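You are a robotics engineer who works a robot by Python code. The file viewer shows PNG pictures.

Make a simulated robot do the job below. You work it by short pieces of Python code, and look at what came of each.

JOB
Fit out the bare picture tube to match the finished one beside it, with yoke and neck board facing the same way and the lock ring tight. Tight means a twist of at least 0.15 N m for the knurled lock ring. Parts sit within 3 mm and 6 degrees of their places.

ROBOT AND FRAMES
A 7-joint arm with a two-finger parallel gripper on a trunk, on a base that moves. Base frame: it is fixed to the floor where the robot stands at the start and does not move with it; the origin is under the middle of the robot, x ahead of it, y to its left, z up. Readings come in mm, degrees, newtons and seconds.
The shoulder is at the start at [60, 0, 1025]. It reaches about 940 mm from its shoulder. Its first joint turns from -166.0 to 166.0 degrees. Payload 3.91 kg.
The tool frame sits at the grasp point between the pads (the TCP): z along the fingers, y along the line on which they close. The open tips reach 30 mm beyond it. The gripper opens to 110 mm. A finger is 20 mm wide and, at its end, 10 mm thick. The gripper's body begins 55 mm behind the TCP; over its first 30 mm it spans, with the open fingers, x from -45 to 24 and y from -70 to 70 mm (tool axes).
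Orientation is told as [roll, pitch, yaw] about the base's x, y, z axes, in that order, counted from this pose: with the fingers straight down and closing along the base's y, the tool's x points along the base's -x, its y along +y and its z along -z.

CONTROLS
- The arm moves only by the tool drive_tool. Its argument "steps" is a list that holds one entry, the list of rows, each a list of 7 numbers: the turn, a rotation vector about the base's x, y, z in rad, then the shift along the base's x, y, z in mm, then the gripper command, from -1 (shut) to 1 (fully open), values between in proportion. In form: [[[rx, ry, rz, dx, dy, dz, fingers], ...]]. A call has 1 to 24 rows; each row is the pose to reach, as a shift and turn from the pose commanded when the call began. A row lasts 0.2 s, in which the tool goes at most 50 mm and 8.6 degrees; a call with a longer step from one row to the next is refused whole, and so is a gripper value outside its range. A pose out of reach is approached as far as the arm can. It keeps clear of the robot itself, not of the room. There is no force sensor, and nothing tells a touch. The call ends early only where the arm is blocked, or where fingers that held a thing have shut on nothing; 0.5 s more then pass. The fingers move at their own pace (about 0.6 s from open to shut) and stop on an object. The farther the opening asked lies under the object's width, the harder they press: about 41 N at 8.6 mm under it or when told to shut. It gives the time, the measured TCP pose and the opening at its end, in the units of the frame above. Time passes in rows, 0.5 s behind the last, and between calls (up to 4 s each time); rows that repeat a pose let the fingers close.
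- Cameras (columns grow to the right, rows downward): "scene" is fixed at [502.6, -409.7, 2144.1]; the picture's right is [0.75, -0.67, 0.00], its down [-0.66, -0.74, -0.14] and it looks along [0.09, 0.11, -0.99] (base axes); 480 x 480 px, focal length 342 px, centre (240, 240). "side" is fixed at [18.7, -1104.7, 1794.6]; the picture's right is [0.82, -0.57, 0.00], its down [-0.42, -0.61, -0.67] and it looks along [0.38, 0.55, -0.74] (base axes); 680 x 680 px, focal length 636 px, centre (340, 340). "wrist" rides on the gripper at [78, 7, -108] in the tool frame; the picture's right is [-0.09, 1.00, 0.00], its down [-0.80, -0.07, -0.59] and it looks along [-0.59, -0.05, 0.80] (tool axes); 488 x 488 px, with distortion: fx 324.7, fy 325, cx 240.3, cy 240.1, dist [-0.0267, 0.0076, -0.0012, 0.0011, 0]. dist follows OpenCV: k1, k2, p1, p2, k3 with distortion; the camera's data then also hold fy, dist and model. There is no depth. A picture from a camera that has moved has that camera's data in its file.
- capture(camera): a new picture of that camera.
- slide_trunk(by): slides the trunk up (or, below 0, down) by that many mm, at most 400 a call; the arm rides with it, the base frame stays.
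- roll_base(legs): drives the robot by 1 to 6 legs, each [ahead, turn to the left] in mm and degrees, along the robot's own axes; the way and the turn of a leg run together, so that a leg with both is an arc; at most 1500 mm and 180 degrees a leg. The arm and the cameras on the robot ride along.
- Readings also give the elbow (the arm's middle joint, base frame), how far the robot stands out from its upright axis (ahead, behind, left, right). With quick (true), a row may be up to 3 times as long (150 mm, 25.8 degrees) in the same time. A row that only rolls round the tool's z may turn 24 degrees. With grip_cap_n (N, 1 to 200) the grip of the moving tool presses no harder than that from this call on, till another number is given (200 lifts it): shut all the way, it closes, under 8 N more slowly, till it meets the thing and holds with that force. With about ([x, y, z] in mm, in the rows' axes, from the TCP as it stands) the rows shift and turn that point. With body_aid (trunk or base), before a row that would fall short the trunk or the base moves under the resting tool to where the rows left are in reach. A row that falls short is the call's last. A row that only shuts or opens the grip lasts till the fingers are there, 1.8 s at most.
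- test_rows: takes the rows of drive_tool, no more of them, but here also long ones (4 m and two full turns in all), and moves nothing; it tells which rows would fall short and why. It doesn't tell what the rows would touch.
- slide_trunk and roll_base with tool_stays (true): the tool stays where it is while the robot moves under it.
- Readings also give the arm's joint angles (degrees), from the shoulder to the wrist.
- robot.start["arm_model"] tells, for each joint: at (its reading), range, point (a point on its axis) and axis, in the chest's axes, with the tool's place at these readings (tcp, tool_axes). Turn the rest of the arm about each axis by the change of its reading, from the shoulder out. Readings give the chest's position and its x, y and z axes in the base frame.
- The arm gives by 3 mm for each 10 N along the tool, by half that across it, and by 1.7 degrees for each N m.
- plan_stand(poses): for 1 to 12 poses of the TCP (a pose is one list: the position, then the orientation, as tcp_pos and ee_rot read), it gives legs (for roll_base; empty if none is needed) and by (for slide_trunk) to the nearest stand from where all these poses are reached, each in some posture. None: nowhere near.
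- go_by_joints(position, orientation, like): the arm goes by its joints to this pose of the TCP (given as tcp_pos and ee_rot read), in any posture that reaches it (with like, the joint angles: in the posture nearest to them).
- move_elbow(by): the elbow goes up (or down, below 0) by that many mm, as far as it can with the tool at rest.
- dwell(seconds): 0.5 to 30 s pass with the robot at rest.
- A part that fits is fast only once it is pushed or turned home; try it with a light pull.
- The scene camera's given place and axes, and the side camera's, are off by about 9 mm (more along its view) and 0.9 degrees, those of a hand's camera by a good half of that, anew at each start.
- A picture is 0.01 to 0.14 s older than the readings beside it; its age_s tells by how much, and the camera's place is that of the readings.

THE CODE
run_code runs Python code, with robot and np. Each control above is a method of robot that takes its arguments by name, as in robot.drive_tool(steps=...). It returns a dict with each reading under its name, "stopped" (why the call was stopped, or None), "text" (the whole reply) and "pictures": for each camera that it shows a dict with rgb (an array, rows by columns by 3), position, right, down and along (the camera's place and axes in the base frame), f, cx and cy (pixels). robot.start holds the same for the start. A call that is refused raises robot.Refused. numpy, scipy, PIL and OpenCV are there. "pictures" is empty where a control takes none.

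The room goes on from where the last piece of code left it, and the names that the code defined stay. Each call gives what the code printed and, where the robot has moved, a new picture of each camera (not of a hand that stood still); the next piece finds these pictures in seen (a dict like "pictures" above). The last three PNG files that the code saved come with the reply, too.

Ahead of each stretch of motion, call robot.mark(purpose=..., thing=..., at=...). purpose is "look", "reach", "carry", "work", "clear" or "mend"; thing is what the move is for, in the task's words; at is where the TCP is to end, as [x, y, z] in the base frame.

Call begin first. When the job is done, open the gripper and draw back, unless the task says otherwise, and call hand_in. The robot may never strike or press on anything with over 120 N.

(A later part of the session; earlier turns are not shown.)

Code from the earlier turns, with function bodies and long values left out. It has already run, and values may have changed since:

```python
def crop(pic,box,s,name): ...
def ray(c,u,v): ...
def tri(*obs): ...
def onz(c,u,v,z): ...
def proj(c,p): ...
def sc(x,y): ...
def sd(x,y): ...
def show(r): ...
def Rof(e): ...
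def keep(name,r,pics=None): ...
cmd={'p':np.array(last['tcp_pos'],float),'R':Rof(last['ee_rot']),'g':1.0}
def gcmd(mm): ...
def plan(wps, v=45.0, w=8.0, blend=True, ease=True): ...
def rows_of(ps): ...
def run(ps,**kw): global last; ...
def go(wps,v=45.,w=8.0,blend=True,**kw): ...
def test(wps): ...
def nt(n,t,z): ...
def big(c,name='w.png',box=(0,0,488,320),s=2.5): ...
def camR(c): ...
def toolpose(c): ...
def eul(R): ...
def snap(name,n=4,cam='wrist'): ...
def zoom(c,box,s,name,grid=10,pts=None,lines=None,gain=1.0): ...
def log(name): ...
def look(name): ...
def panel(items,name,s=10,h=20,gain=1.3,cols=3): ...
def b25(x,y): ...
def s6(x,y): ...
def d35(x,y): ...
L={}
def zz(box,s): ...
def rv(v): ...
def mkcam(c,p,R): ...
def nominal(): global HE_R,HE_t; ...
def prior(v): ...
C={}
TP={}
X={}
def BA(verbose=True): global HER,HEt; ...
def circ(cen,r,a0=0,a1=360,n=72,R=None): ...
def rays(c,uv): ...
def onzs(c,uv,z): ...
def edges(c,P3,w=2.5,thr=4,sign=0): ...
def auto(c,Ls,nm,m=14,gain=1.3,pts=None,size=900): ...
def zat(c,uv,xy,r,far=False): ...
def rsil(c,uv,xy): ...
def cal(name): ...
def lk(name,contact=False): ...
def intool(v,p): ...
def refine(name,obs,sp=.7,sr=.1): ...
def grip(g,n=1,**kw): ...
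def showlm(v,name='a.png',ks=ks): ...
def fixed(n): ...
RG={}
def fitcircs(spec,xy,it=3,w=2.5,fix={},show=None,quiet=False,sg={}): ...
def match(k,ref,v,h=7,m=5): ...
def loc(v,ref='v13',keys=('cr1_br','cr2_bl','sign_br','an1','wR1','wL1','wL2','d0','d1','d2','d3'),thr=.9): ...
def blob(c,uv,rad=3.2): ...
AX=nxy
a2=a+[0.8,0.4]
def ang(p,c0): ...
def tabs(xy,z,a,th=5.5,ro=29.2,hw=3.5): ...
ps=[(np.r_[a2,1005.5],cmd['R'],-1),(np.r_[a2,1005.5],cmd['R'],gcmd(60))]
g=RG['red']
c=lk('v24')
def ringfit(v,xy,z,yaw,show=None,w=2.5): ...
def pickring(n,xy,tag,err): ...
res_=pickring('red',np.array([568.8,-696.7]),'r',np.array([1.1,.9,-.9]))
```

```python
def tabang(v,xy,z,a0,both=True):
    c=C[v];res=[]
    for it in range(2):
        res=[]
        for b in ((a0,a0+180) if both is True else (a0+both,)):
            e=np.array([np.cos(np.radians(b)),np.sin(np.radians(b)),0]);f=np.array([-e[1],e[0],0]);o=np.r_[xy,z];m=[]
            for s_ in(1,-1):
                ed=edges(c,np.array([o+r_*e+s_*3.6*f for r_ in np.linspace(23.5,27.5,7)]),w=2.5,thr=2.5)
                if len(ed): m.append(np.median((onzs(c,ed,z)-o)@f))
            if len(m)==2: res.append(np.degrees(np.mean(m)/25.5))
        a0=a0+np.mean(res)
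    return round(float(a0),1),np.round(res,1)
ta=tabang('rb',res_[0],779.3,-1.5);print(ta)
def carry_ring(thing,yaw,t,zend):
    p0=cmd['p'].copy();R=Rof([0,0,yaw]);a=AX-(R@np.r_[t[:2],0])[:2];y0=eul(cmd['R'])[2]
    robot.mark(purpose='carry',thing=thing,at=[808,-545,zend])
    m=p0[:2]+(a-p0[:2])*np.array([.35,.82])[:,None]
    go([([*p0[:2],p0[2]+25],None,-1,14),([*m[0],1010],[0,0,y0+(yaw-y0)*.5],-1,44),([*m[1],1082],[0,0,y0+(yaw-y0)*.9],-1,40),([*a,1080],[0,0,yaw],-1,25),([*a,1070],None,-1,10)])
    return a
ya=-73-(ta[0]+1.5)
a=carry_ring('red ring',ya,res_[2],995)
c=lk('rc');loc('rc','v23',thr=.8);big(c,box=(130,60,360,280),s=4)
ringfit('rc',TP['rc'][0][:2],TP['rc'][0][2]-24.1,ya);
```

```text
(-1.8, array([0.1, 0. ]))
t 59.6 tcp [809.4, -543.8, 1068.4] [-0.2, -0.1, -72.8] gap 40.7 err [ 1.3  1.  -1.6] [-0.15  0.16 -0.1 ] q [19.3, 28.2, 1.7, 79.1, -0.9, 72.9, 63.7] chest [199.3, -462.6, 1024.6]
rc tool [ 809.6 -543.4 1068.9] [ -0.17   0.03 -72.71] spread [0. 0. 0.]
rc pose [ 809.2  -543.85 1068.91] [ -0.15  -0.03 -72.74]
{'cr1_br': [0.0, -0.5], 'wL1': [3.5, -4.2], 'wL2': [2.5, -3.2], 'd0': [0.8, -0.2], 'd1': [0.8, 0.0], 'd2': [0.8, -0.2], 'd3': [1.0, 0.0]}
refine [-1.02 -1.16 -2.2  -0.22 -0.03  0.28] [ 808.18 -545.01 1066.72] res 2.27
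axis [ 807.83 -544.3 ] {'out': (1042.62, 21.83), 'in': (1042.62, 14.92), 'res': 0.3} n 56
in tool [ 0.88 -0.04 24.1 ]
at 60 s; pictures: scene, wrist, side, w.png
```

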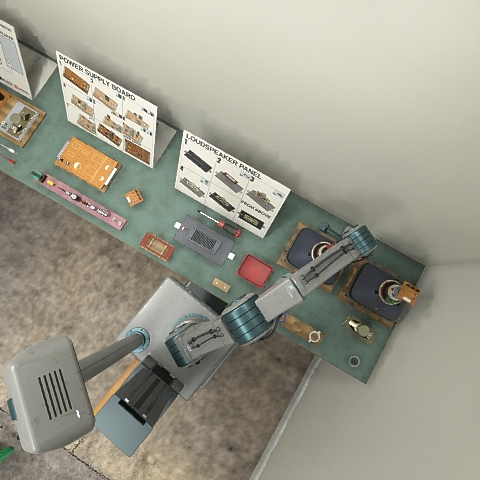

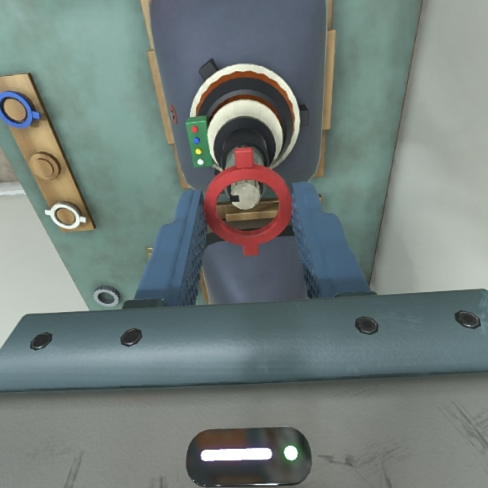

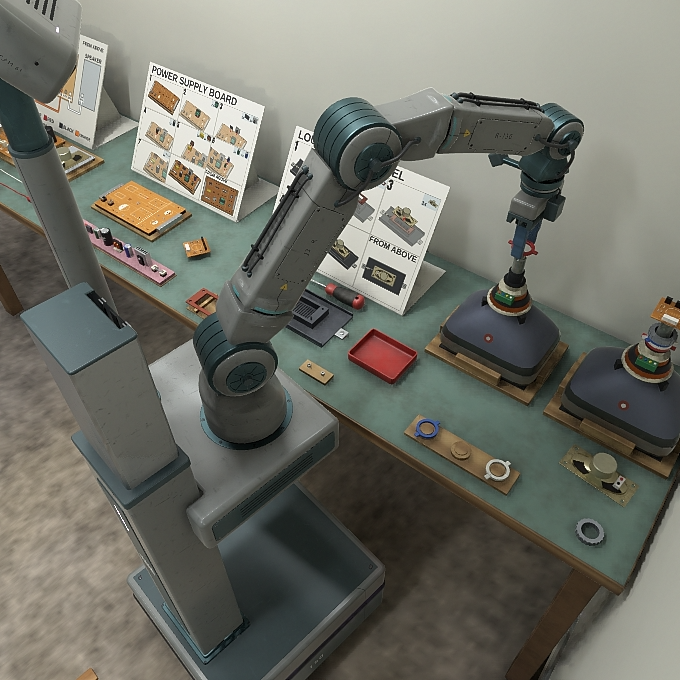

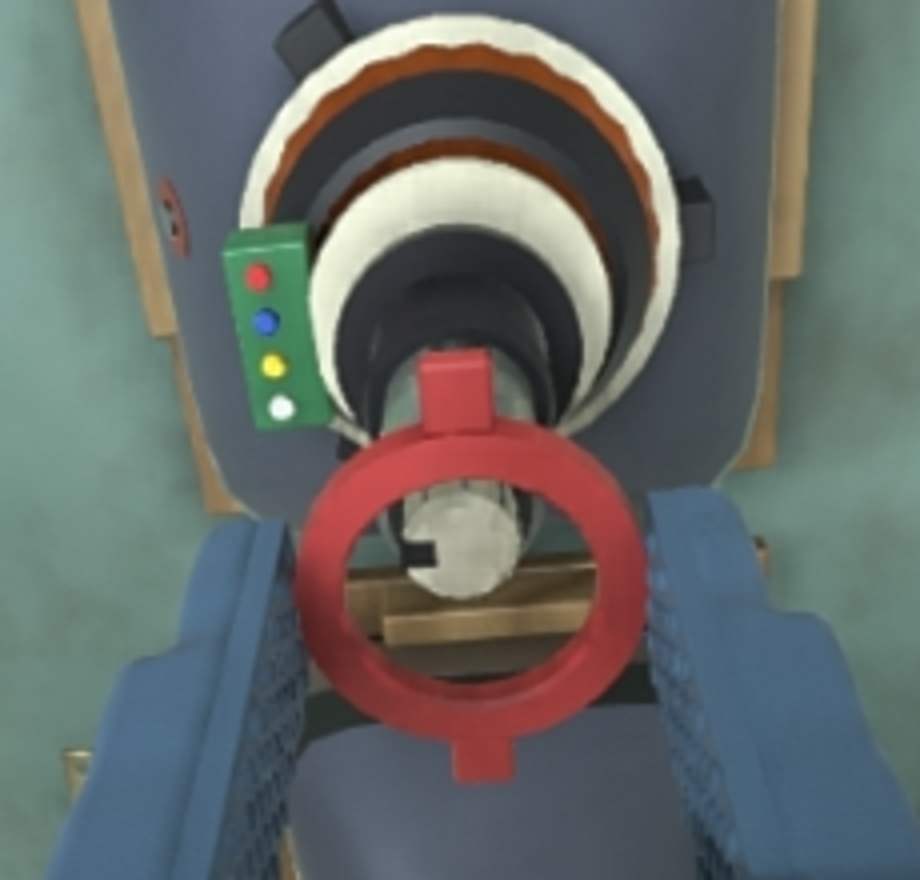

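```python
def neckoff(v,yaw,top=True,show=None):
    cal(v);A=lambda L_:[(a_+yaw,b_+yaw) for a_,b_ in L_];out={}
    obs={}
    for i in range(4):
        k='d%d'%i;m=match(k,'v23',v,h=4,m=4)
        if m and m[1]>.85: obs[k]=m[0]
    if obs:
        d=np.mean([onz(C[v],*uv,950.3)-X[k] for k,uv in obs.items()],0);out['pins']=AX+d[:2]-TP[v][0][:2]
    if top:
        xy,o=fitcircs({'top':(1031.7,6.9,{v:A([(-70,70)])})},AX,w=2.5,fix={'top':'zr'},sg={'top':-1},quiet=True,show={v:show} if show else None);out['top']=xy-TP[v][0][:2]
    print('axis minus TCP',{k:o.round(2) for k,o in out.items()});return out
o=neckoff('rc',ya,show='a.png')
d=np.mean(list(o.values()),0)-(AX-a);a2=cmd['p'][:2]+d;print(d)
r=go([([*a2,1055],None,None,10),([*a2,1024],None,None,14)])
c=lk('rd');o=neckoff('rd',ya,show='b.png');big(c,box=(130,60,360,300),s=4)
```

```text
rc pose [ 809.2  -543.85 1068.91] [ -0.15  -0.03 -72.74]
axis minus TCP {'pins': array([-0.72, -0.71]), 'top': array([-1.16, -0.98])}
[-0.87631958 -0.83817898]
t 60.9 tcp [806.0, -546.1, 1023.5] [-0.3, 0.0, -72.6] gap 40.7 err [-1.2 -0.4 -0.5] [-0.09  0.29  0.1 ] q [19.3, 29.7, 1.4, 84.5, -0.8, 66.0, 63.5] chest [199.1, -462.6, 1024.6]
rd tool [ 807.8 -544.7 1023.7] [ -0.18  -0.06 -72.66] spread [0. 0. 0.]
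rd pose [ 806.95 -545.44 1023.68] [ -0.19  -0.03 -72.64]
rd pose [ 806.95 -545.44 1023.68] [ -0.19  -0.03 -72.64]
axis minus TCP {'pins': array([ 1.65, -0.29]), 'top': array([ 1.56, -0.53])}
at 61 s; pictures: scene, wrist, side, a.png, b.png, w.png
```

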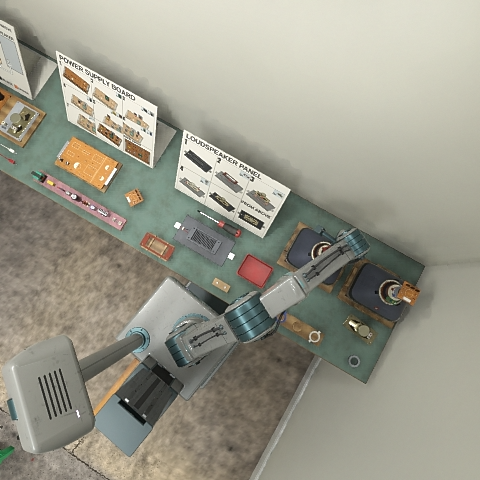

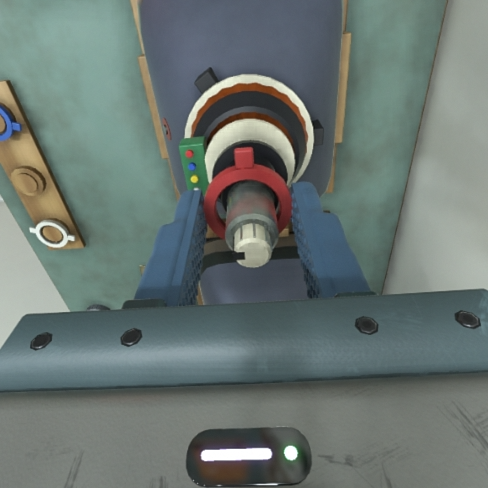

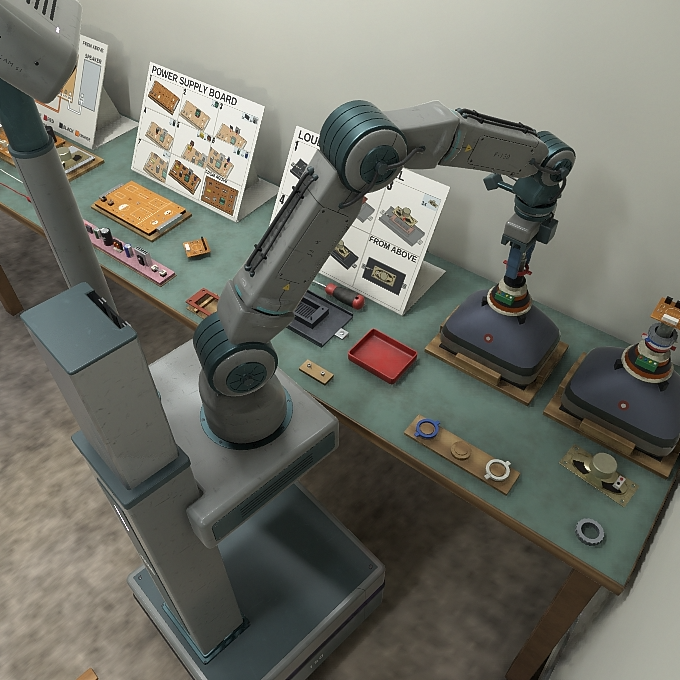

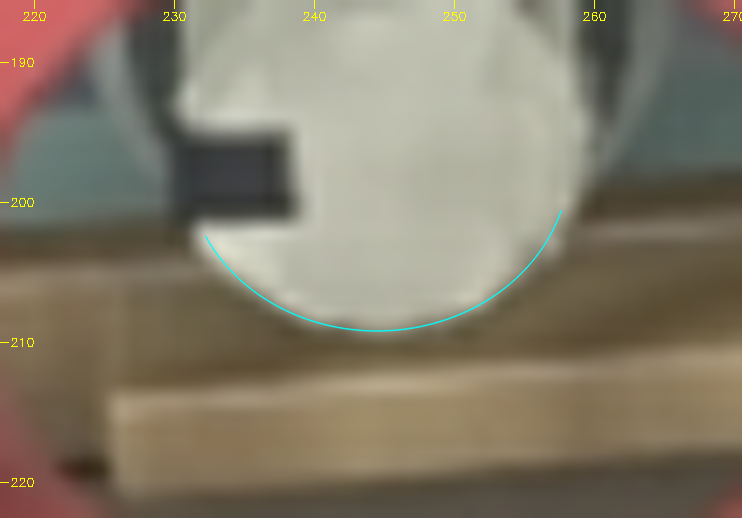

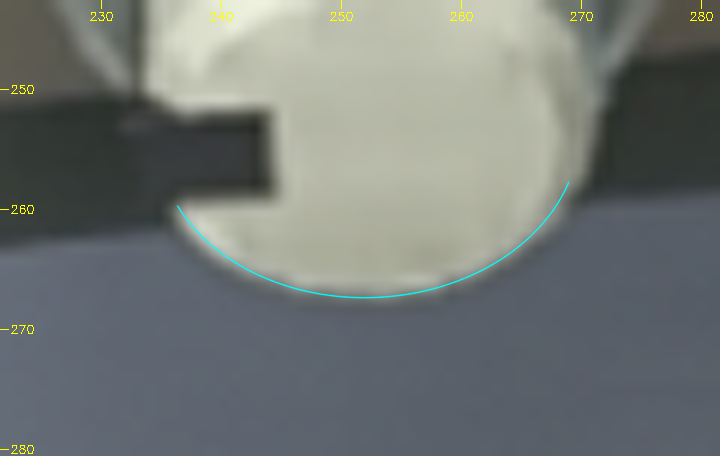

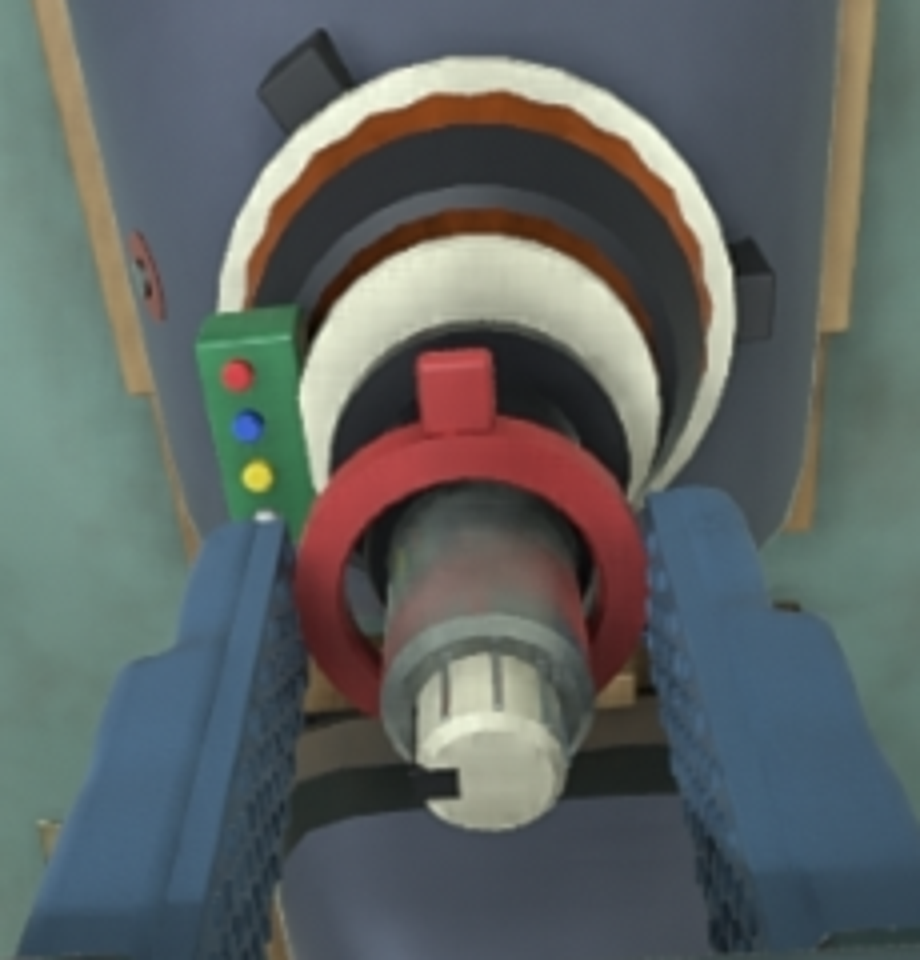

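```python
a2=cmd['p'][:2]+[1.1,0.0]
r=go([([*a2,1021.5],None,None,2.5),([*a2,1010],None,None,4)])
c=lk('re',True);o=neckoff('re',ya);big(c,box=(130,60,360,300),s=4)
```

```text
t 62.3 tcp [808.6, -545.5, 1008.7] [-0.3, 0.0, -72.6] gap 40.7 err [ 0.3  0.2 -1.3] [-0.09  0.29  0.1 ] q [19.1, 30.7, 1.3, 85.1, -0.8, 64.3, 63.6] chest [199.1, -462.6, 1024.6]
re tool [ 810.9 -544.3 1009.3] [ -0.13  -0.03 -72.73] spread [0. 0. 0.]
re pose [ 809.73 -544.9  1008.98] [ -0.21  -0.01 -72.66]
re pose [ 809.73 -544.9  1008.98] [ -0.21  -0.01 -72.66]
axis minus TCP {'pins': array([-0.77,  0.58]), 'top': array([-0.91,  0.28])}
at 62 s; pictures: scene, wrist, side, w.png
```

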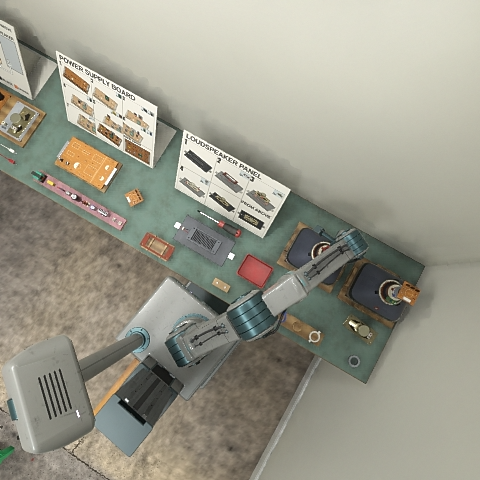

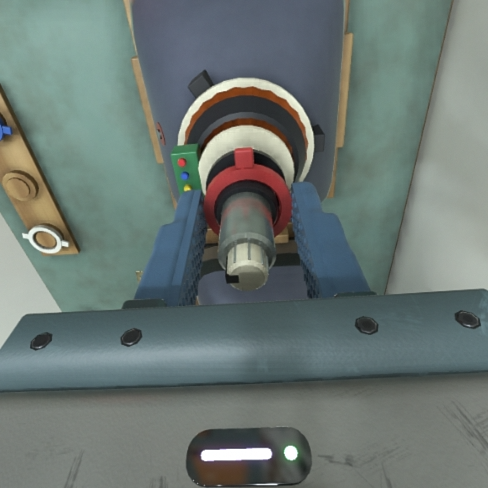

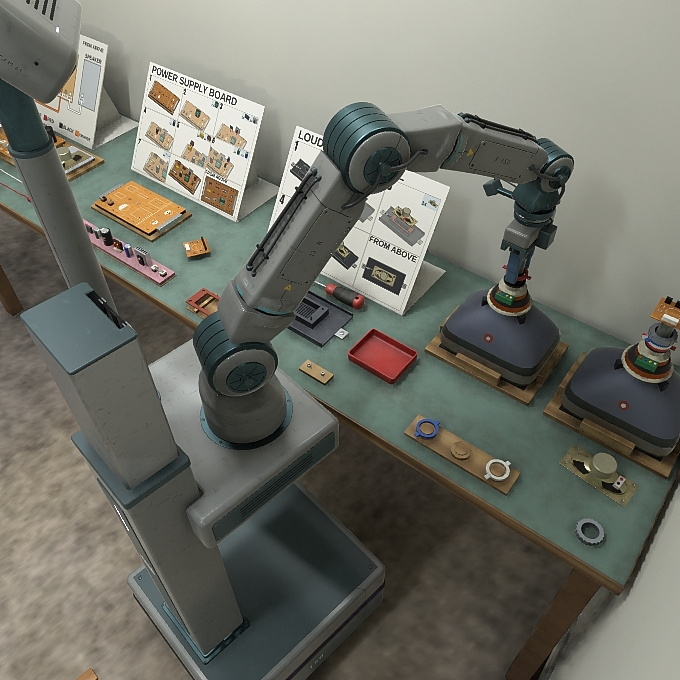

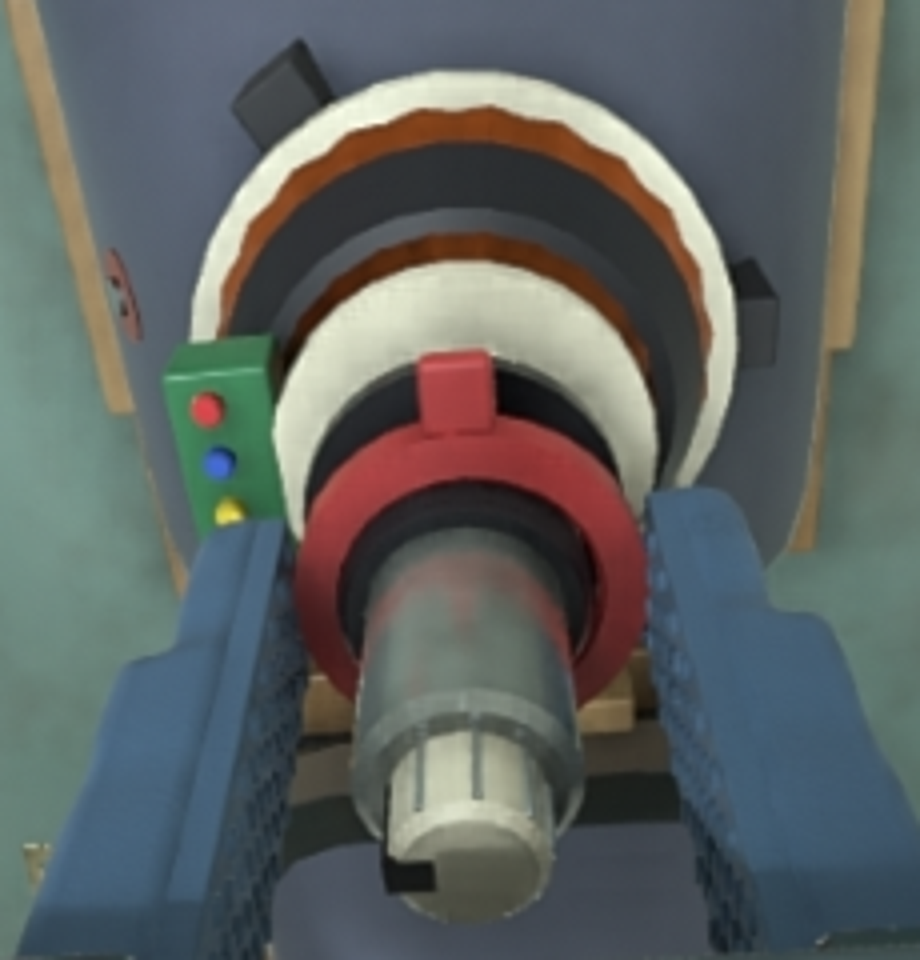

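```python
r=go([([*a2,993.5],None,None,5)])
c=lk('rf',True);o=neckoff('rf',ya,top=False);big(c,box=(130,60,360,300),s=4)
```

```text
t 63.4 tcp [808.9, -547.0, 995.6] [-0.3, -0.1, -72.6] gap 40.7 err [ 0.6 -1.3  2.1] [-0.18  0.26  0.1 ] q [19.0, 31.6, 1.1, 86.1, -0.8, 62.5, 63.6] chest [199.4, -460.3, 1025.4]
rf tool [ 809.5 -544.2  995.7] [ -0.1   -0.05 -72.76] spread [0. 0. 0.]
rf pose [ 809.19 -545.61  995.64] [ -0.2   -0.08 -72.68]
rf pose [ 809.19 -545.61  995.64] [ -0.2   -0.08 -72.68]
axis minus TCP {}
at 63 s; pictures: scene, wrist, side, w.png
```

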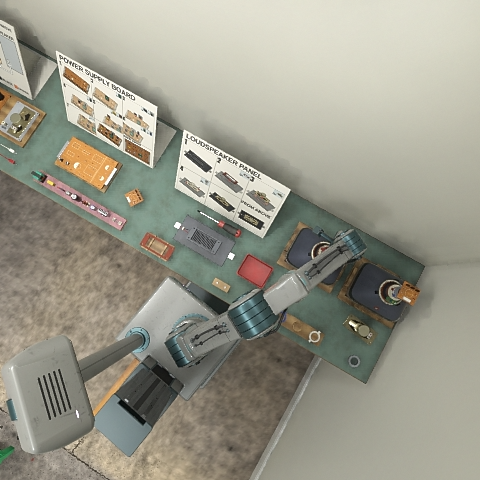

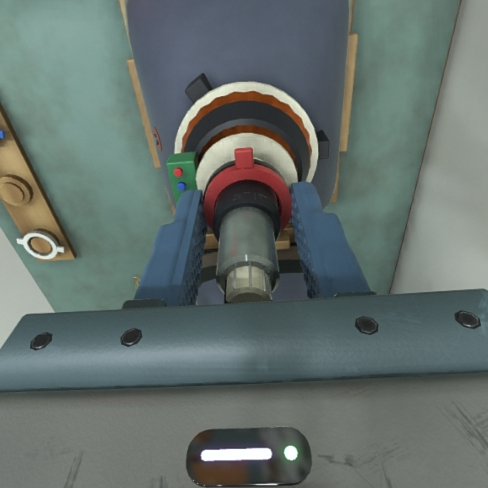

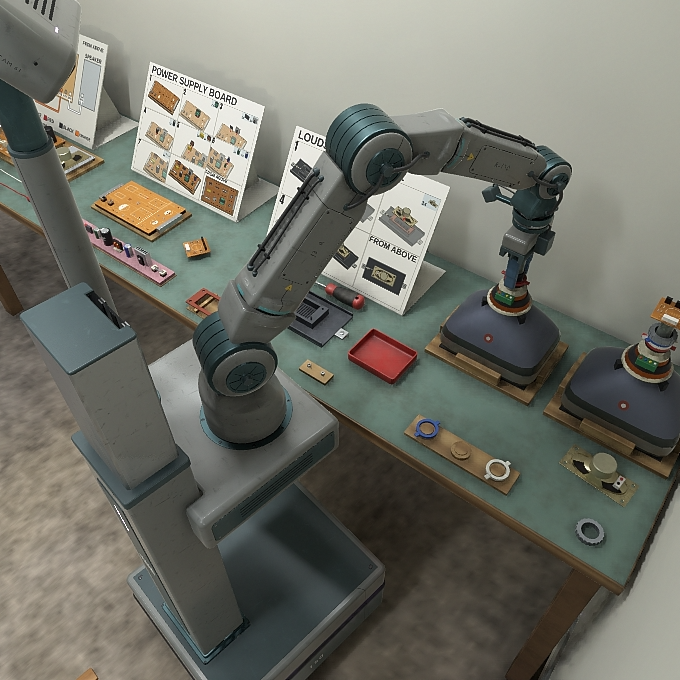

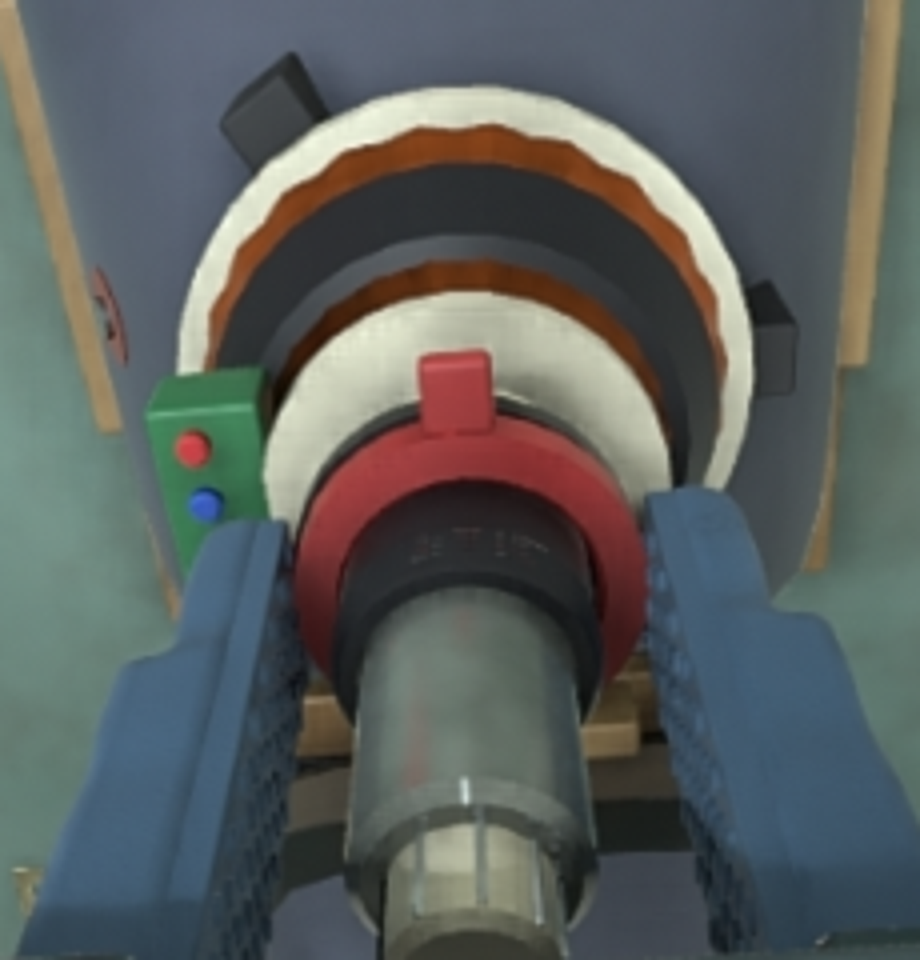

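```python
def release(thing,zc,gap=60,zup=1078):
    xy=cmd['p'][:2].copy()
    robot.mark(purpose='clear',thing=thing,at=[808,-545,zup])
    R=cmd['R'].copy()
    run([(np.r_[xy,zc],R,-1),(np.r_[xy,zc],R,gcmd(gap))]+[(np.r_[xy,z],R,gcmd(gap)) for z in zc+(zup-zc)*np.array([.15,.5,.85,1])])
def toring(n,tag):
    g=RG[n];y0=eul(cmd['R'])[2];p0=cmd['p'][:2]
    robot.mark(purpose='reach',thing=n+' ring',at=[*g.round(1),805])
    go([([*(p0+(g-p0)*.37),1072],[0,0,y0*.6],None,40),([*(p0+(g-p0)*.96),900],[0,0,-1.5],None,44),([*g,824],[0,0,-1.5],None,28)])
    c=lk(tag);return ringfit(tag,g,780.5,-1.5,'b.png',w=3)
release('red ring',996)
c=lk('rg');big(c,'a.png',box=(170,50,330,220),s=5);print(tabang('rg',AX,970.3,-73,180))
xy,o,t=toring('white','w0');print(tabang('w0',xy,779.3,-1.5))
```

```text
t 65.2 tcp [808.1, -547.4, 1077.6] [-0.3, 0.0, -72.6] gap 59.9 err [-0.2 -1.7 -0.4] [-0.09  0.29  0.1 ] q [18.8, 27.9, 0.6, 78.2, -0.5, 74.1, 63.2] chest [199.1, -459.8, 1025.6]
rg tool [ 810.2 -544.9 1079.1] [ -0.21  -0.08 -72.65] spread [0. 0. 0.]
rg pose [ 809.   -546.06 1078.29] [ -0.2   -0.03 -72.64]
numpy/_core/fromnumeric.py:3860: RuntimeWarning: Mean of empty slice.
  return _methods._mean(a, axis=axis, dtype=dtype,
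numpy/_core/_methods.py:144: RuntimeWarning: invalid value encountered in scalar divide
  ret = ret.dtype.type(ret / rcount)
(nan, array([], dtype=float64))
t 68.4 tcp [588.9, -767.8, 824.4] [0.1, -0.2, -1.5] gap 59.9 err [-2.6 -0.4  0.4] [ 0.09 -0.2   0.  ] q [57.1, 35.2, 5.9, 115.1, -6.4, 29.8, -36.7] chest [200.2, -460.9, 1024.3]
w0 tool [ 590.4 -767.4  824. ] [-0.03 -0.32 -1.61] spread [0. 0. 0.]
w0 pose [ 590.01 -767.56  824.17] [ 0.03 -0.21 -1.54]
axis [ 592.2  -768.49] {'out': (780.5, 21.04), 'in': (780.5, 15.63), 'res': 0.11} n 54
in tool [-2.06 -0.9  43.68]
(-2.0, array([ 0.2, -0.2]))
at 68 s; pictures: scene, wrist, side, a.png, b.png
```

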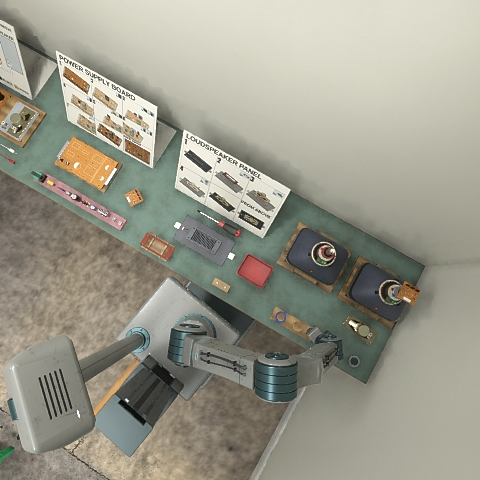

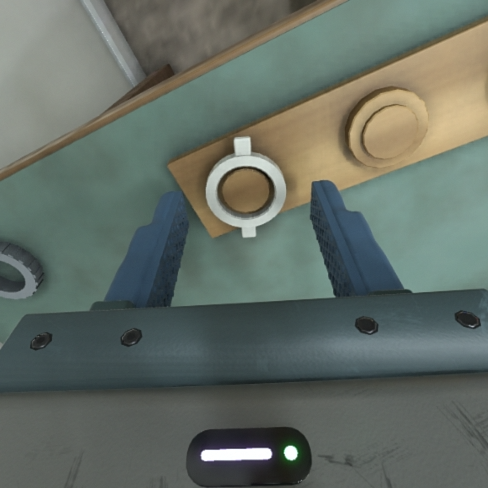

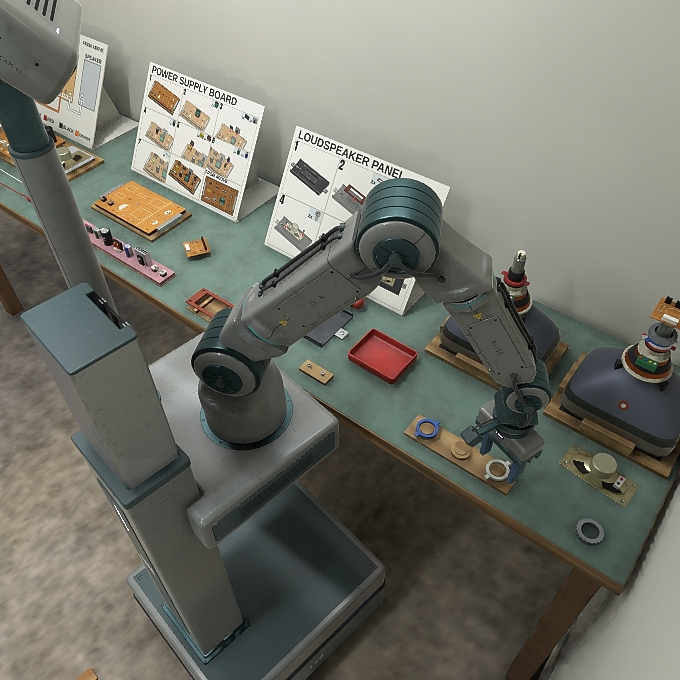

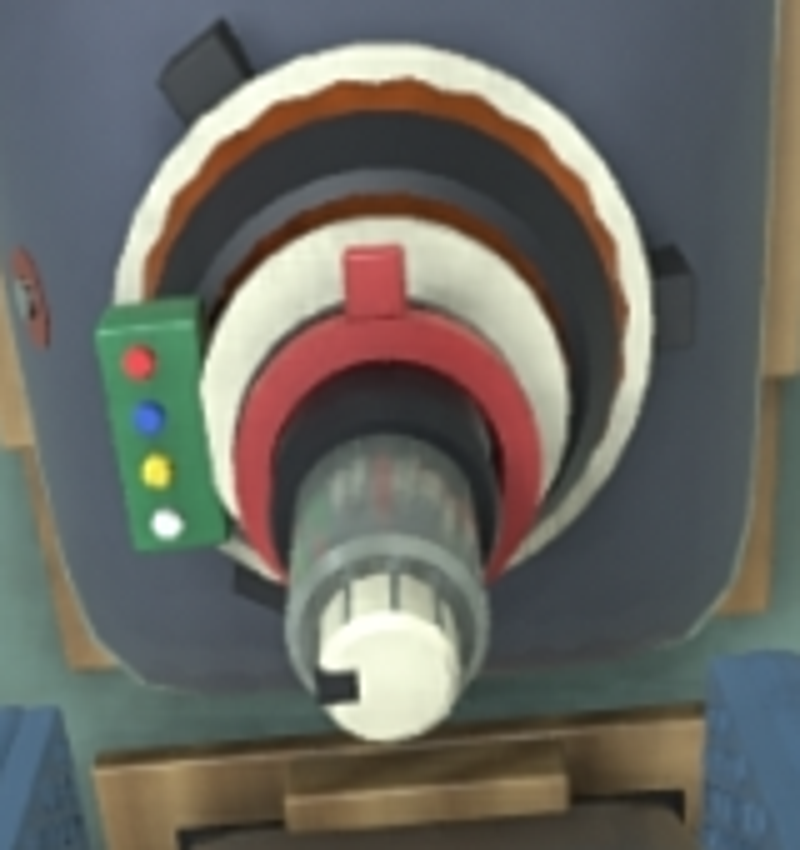

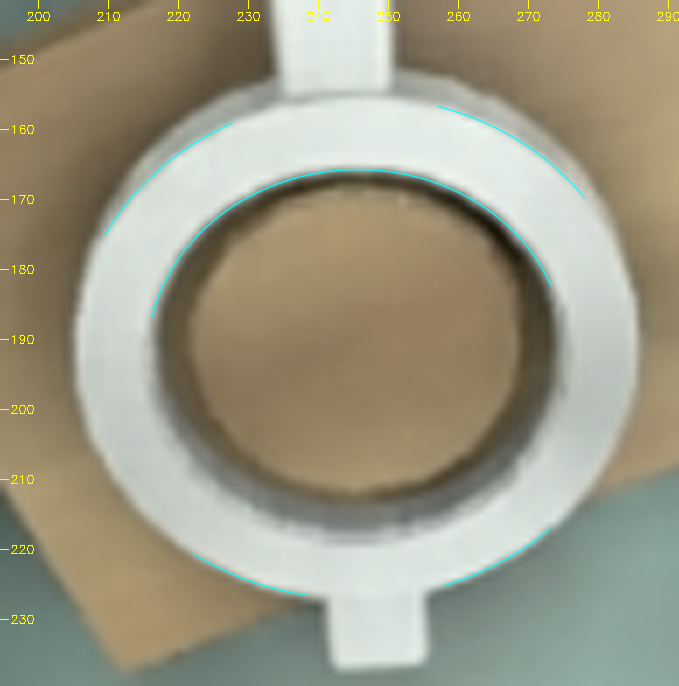

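```python
res_=pickring('white',xy,'w',np.array([-.6,-.1,-1.0]))
if res_: ta=tabang('wb',res_[0],779.3,-2);print(ta)
```

```text
t 69.2 tcp [590.9, -768.4, 804.2] [0.1, -0.1, -1.5] gap 55.8 err [-1.9 -0.  -2.4] [ 0.1 -0.1  0. ] q [56.8, 37.7, 5.5, 114.7, -6.8, 27.7, -36.4] chest [200.3, -461.0, 1024.3]
wa tool [ 590.7 -767.   805.3] [ 0.07 -0.19 -1.5 ] spread [0. 0. 0.]
wa pose [ 591.22 -767.83  805.14] [ 0.07 -0.12 -1.5 ]
axis [ 591.88 -767.69] {'out': (780.5, 20.94), 'in': (780.5, 15.56), 'res': 0.15} n 54
in tool [-0.6   0.12 24.64]
t 70.1 tcp [590.9, -768.5, 804.2] [0.1, -0.2, -1.5] gap 40.6 err [-1.9 -0.1 -2.4] [ 0.09 -0.2   0.  ] q [56.8, 37.8, 5.4, 114.6, -6.8, 27.7, -36.4] chest [200.2, -460.9, 1024.3]
wb tool [ 590.8 -767.1  805.3] [ 0.07 -0.19 -1.49] spread [0. 0. 0.]
wb pose [ 591.23 -767.9   805.1 ] [ 0.07 -0.16 -1.49]
axis [ 591.83 -767.91] {'out': (780.5, 20.94), 'in': (780.5, 15.59), 'res': 0.12} n 54
in tool [-0.54 -0.02 24.6 ]
(-2.0, array([ 0.1, -0.2]))
at 70 s; pictures: scene, wrist, side, a.png
```

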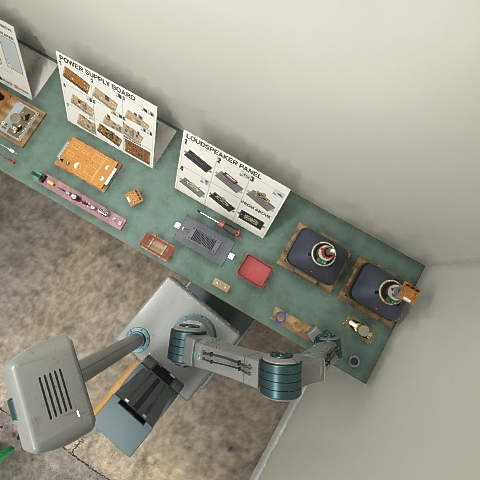

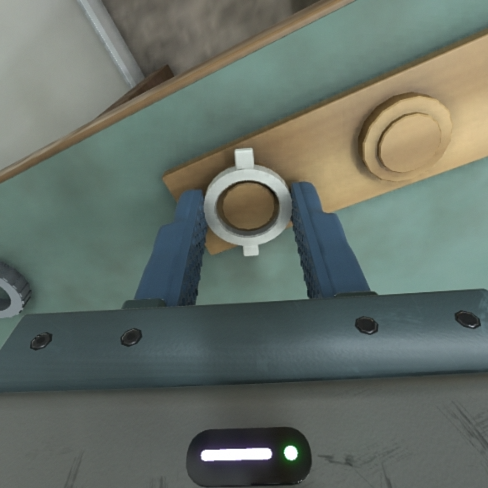

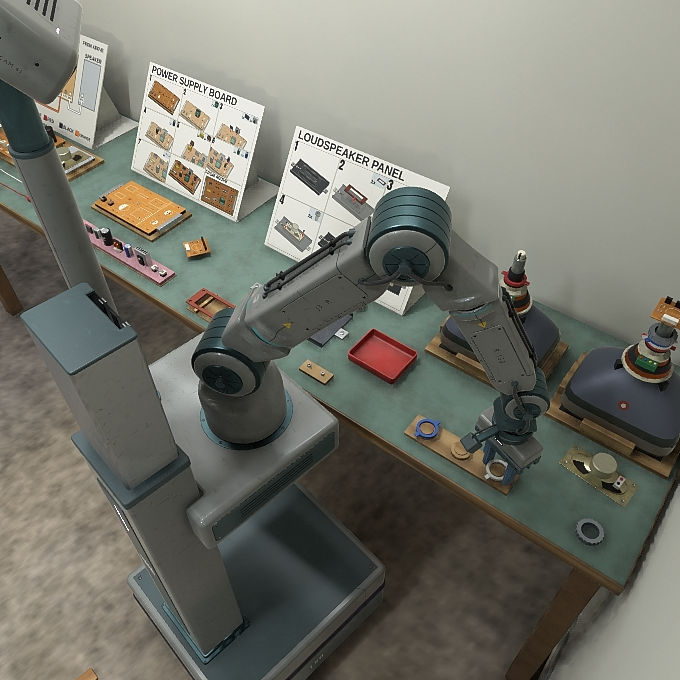

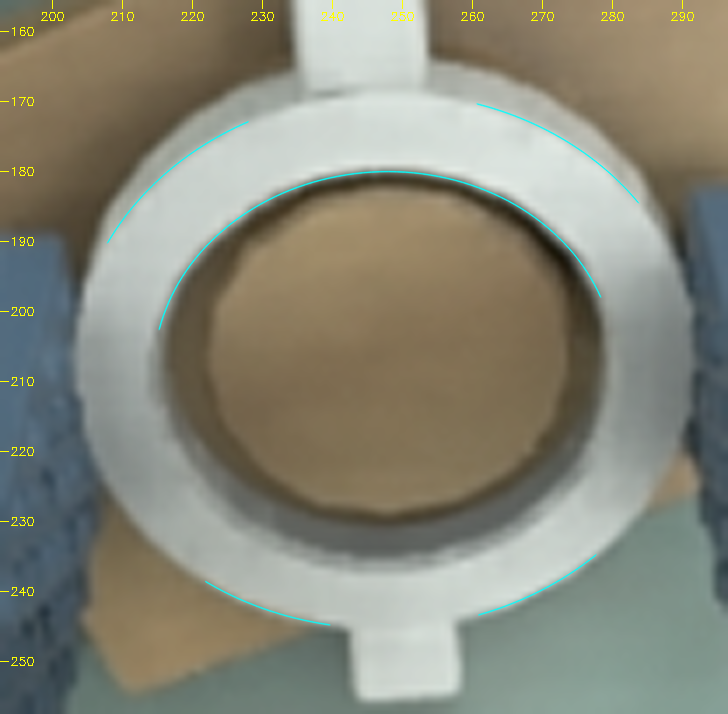

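```python
ya=-48.5-(ta[0]+1.5);tl=res_[2]
a=carry_ring('white ring',ya,tl,1001)
c=lk('wc');o=neckoff('wc',ya)
if np.linalg.norm(o['top'])<3:
    r=go([([*a,1025],None,None,14)])
    c=lk('wd');o=neckoff('wd',ya,show='b.png');print('needed',AX-a)
big(c,box=(130,60,360,300),s=4)
```

```text
t 73.4 tcp [807.8, -544.0, 1068.6] [0.0, 0.1, -47.6] gap 40.6 err [ 0.1  0.4 -1.4] [0.07 0.07 0.4 ] q [19.8, 28.1, 2.5, 79.4, -1.3, 72.7, 39.1] chest [200.3, -461.0, 1024.2]
wc tool [ 809.4 -542.9 1066.8] [ -0.2    0.22 -47.73] spread [0. 0. 0.]
wc pose [ 808.42 -543.67 1068.18] [ -0.08   0.13 -47.73]
wc pose [ 808.42 -543.67 1068.18] [ -0.08   0.13 -47.73]
axis minus TCP {'pins': array([ 0.16, -1.02]), 'top': array([-0.21, -1.3 ])}
t 74.9 tcp [808.0, -543.2, 1024.5] [0.0, 0.0, -47.6] gap 40.6 err [ 0.3  1.2 -0.5] [0.  0.  0.4] q [21.0, 29.8, 4.3, 84.1, -2.4, 66.2, 40.0] chest [199.8, -461.4, 1025.3]
wd tool [ 809.  -541.6 1024.8] [ -0.11   0.03 -47.81] spread [0. 0. 0.]
wd pose [ 808.33 -542.79 1024.71] [ -0.05   0.01 -47.76]
wd pose [ 808.33 -542.79 1024.71] [ -0.05   0.01 -47.76]
axis minus TCP {'pins': array([ 0.39, -2.09]), 'top': array([ 0.21, -2.34])}
needed [ 0.34571259 -0.40956469]
at 75 s; pictures: scene, wrist, side, b.png, w.png
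```

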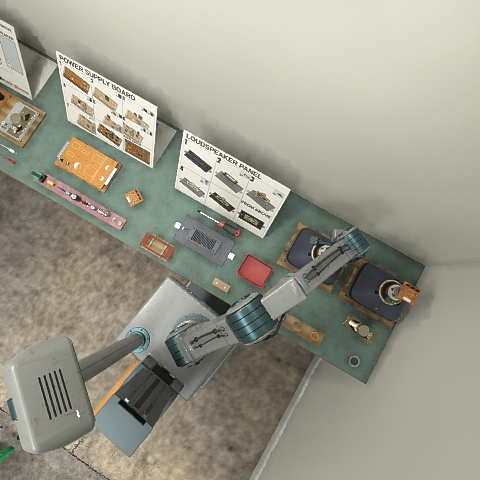

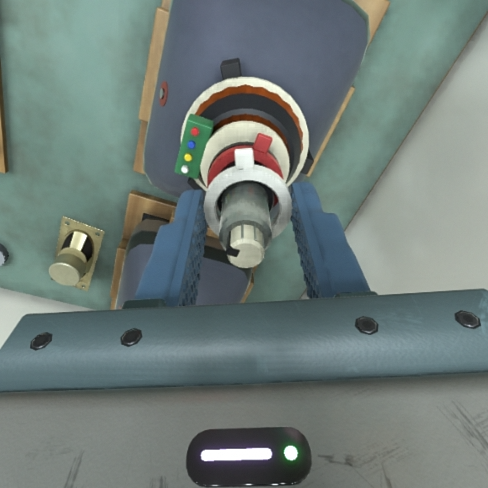

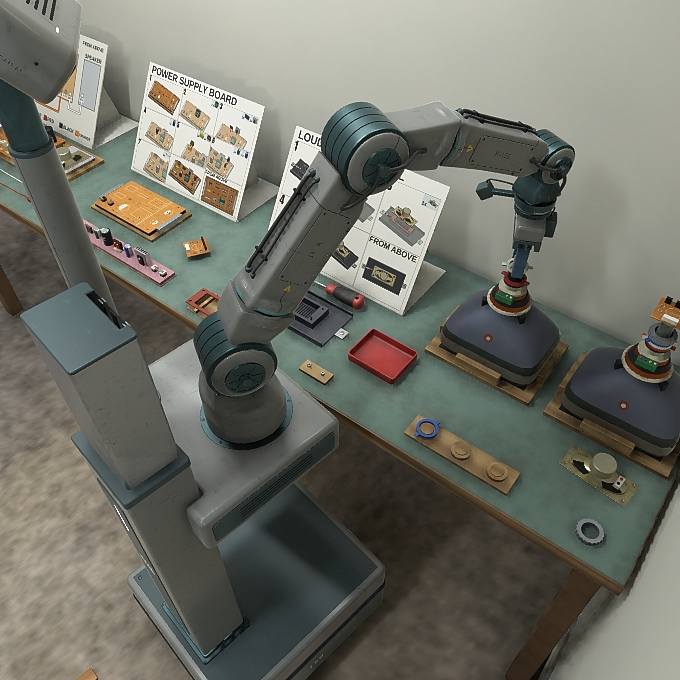

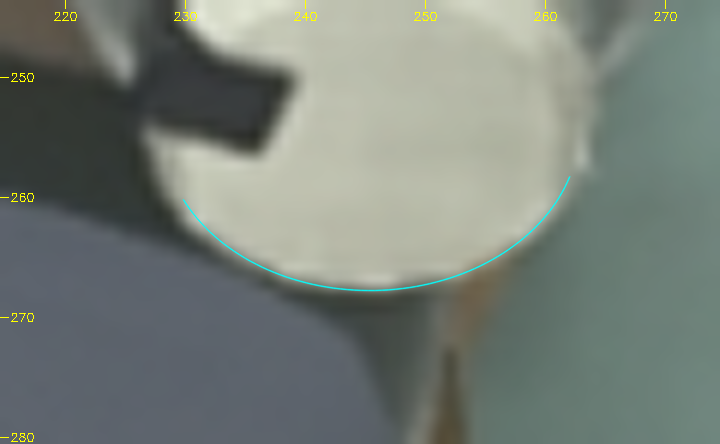

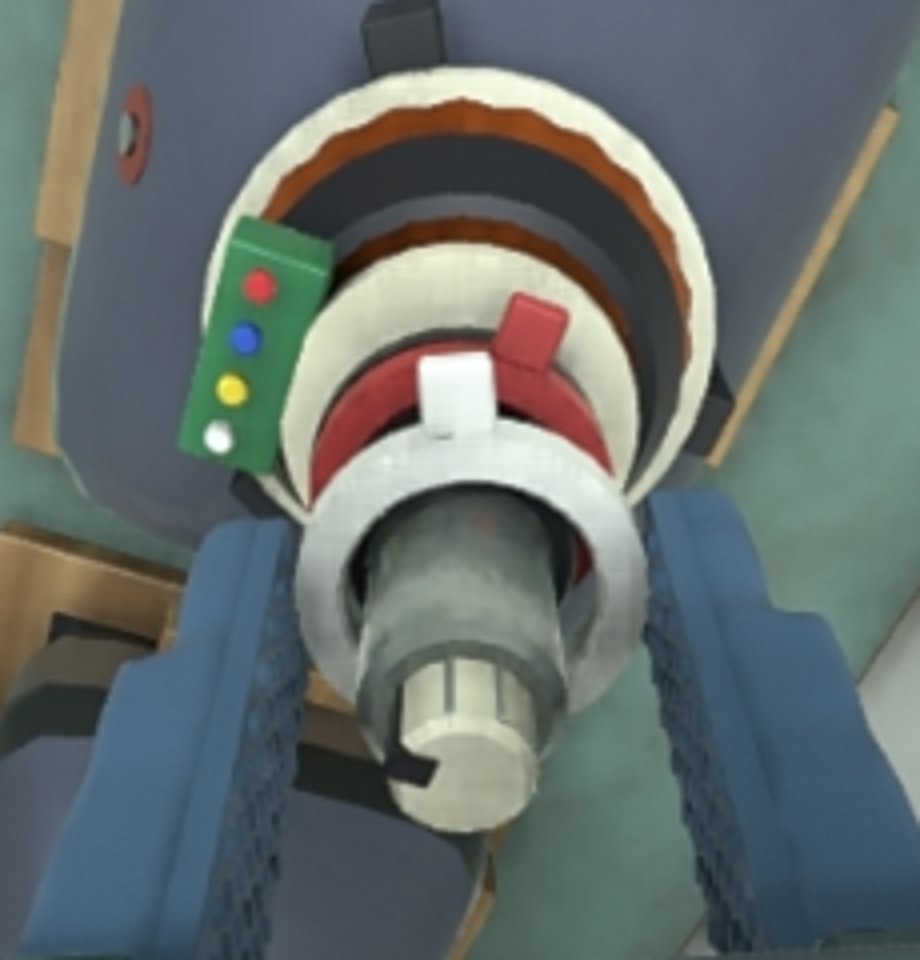

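```python
a2=cmd['p'][:2]+[0,-1.2]
r=go([([*a2,1022],None,None,3),([*a2,1011],None,None,4)])
c=lk('we',True);o=neckoff('we',ya)
if r['tcp_pos'][2]<1012 and np.linalg.norm(o['top']-(AX-a))<1.5:
    r=go([([*a2,1000.3],None,None,5)]);c=lk('wf',True)
big(c,box=(130,60,360,300),s=4)
```

```text
t 76.2 tcp [807.5, -545.9, 1009.9] [0.0, 0.0, -47.6] gap 40.6 err [-0.2 -0.3 -1.1] [0.  0.  0.4] q [21.1, 30.5, 4.1, 85.4, -2.4, 64.2, 39.8] chest [200.0, -461.4, 1025.3]
we tool [ 808.4 -543.1 1010.7] [ -0.15   0.12 -47.73] spread [0. 0. 0.]
we pose [ 807.95 -544.51 1010.28] [ -0.08   0.06 -47.66]
we pose [ 807.95 -544.51 1010.28] [ -0.08   0.06 -47.66]
axis minus TCP {'pins': array([ 0.76, -0.65]), 'top': array([ 1.08, -1.02])}
t 77.3 tcp [808.6, -545.4, 1001.7] [0.1, 0.0, -47.6] gap 40.6 err [0.9 0.2 1.4] [ 0.07 -0.07  0.4 ] q [21.2, 31.0, 4.0, 86.1, -2.3, 63.0, 39.7] chest [199.6, -461.4, 1025.4]
wf tool [ 807.8 -544.3 1001.7] [  0.01  -0.03 -47.73] spread [0. 0. 0.]
wf pose [ 808.2  -544.87 1001.72] [  0.05  -0.01 -47.67]
at 77 s; pictures: scene, wrist, side, w.png
```

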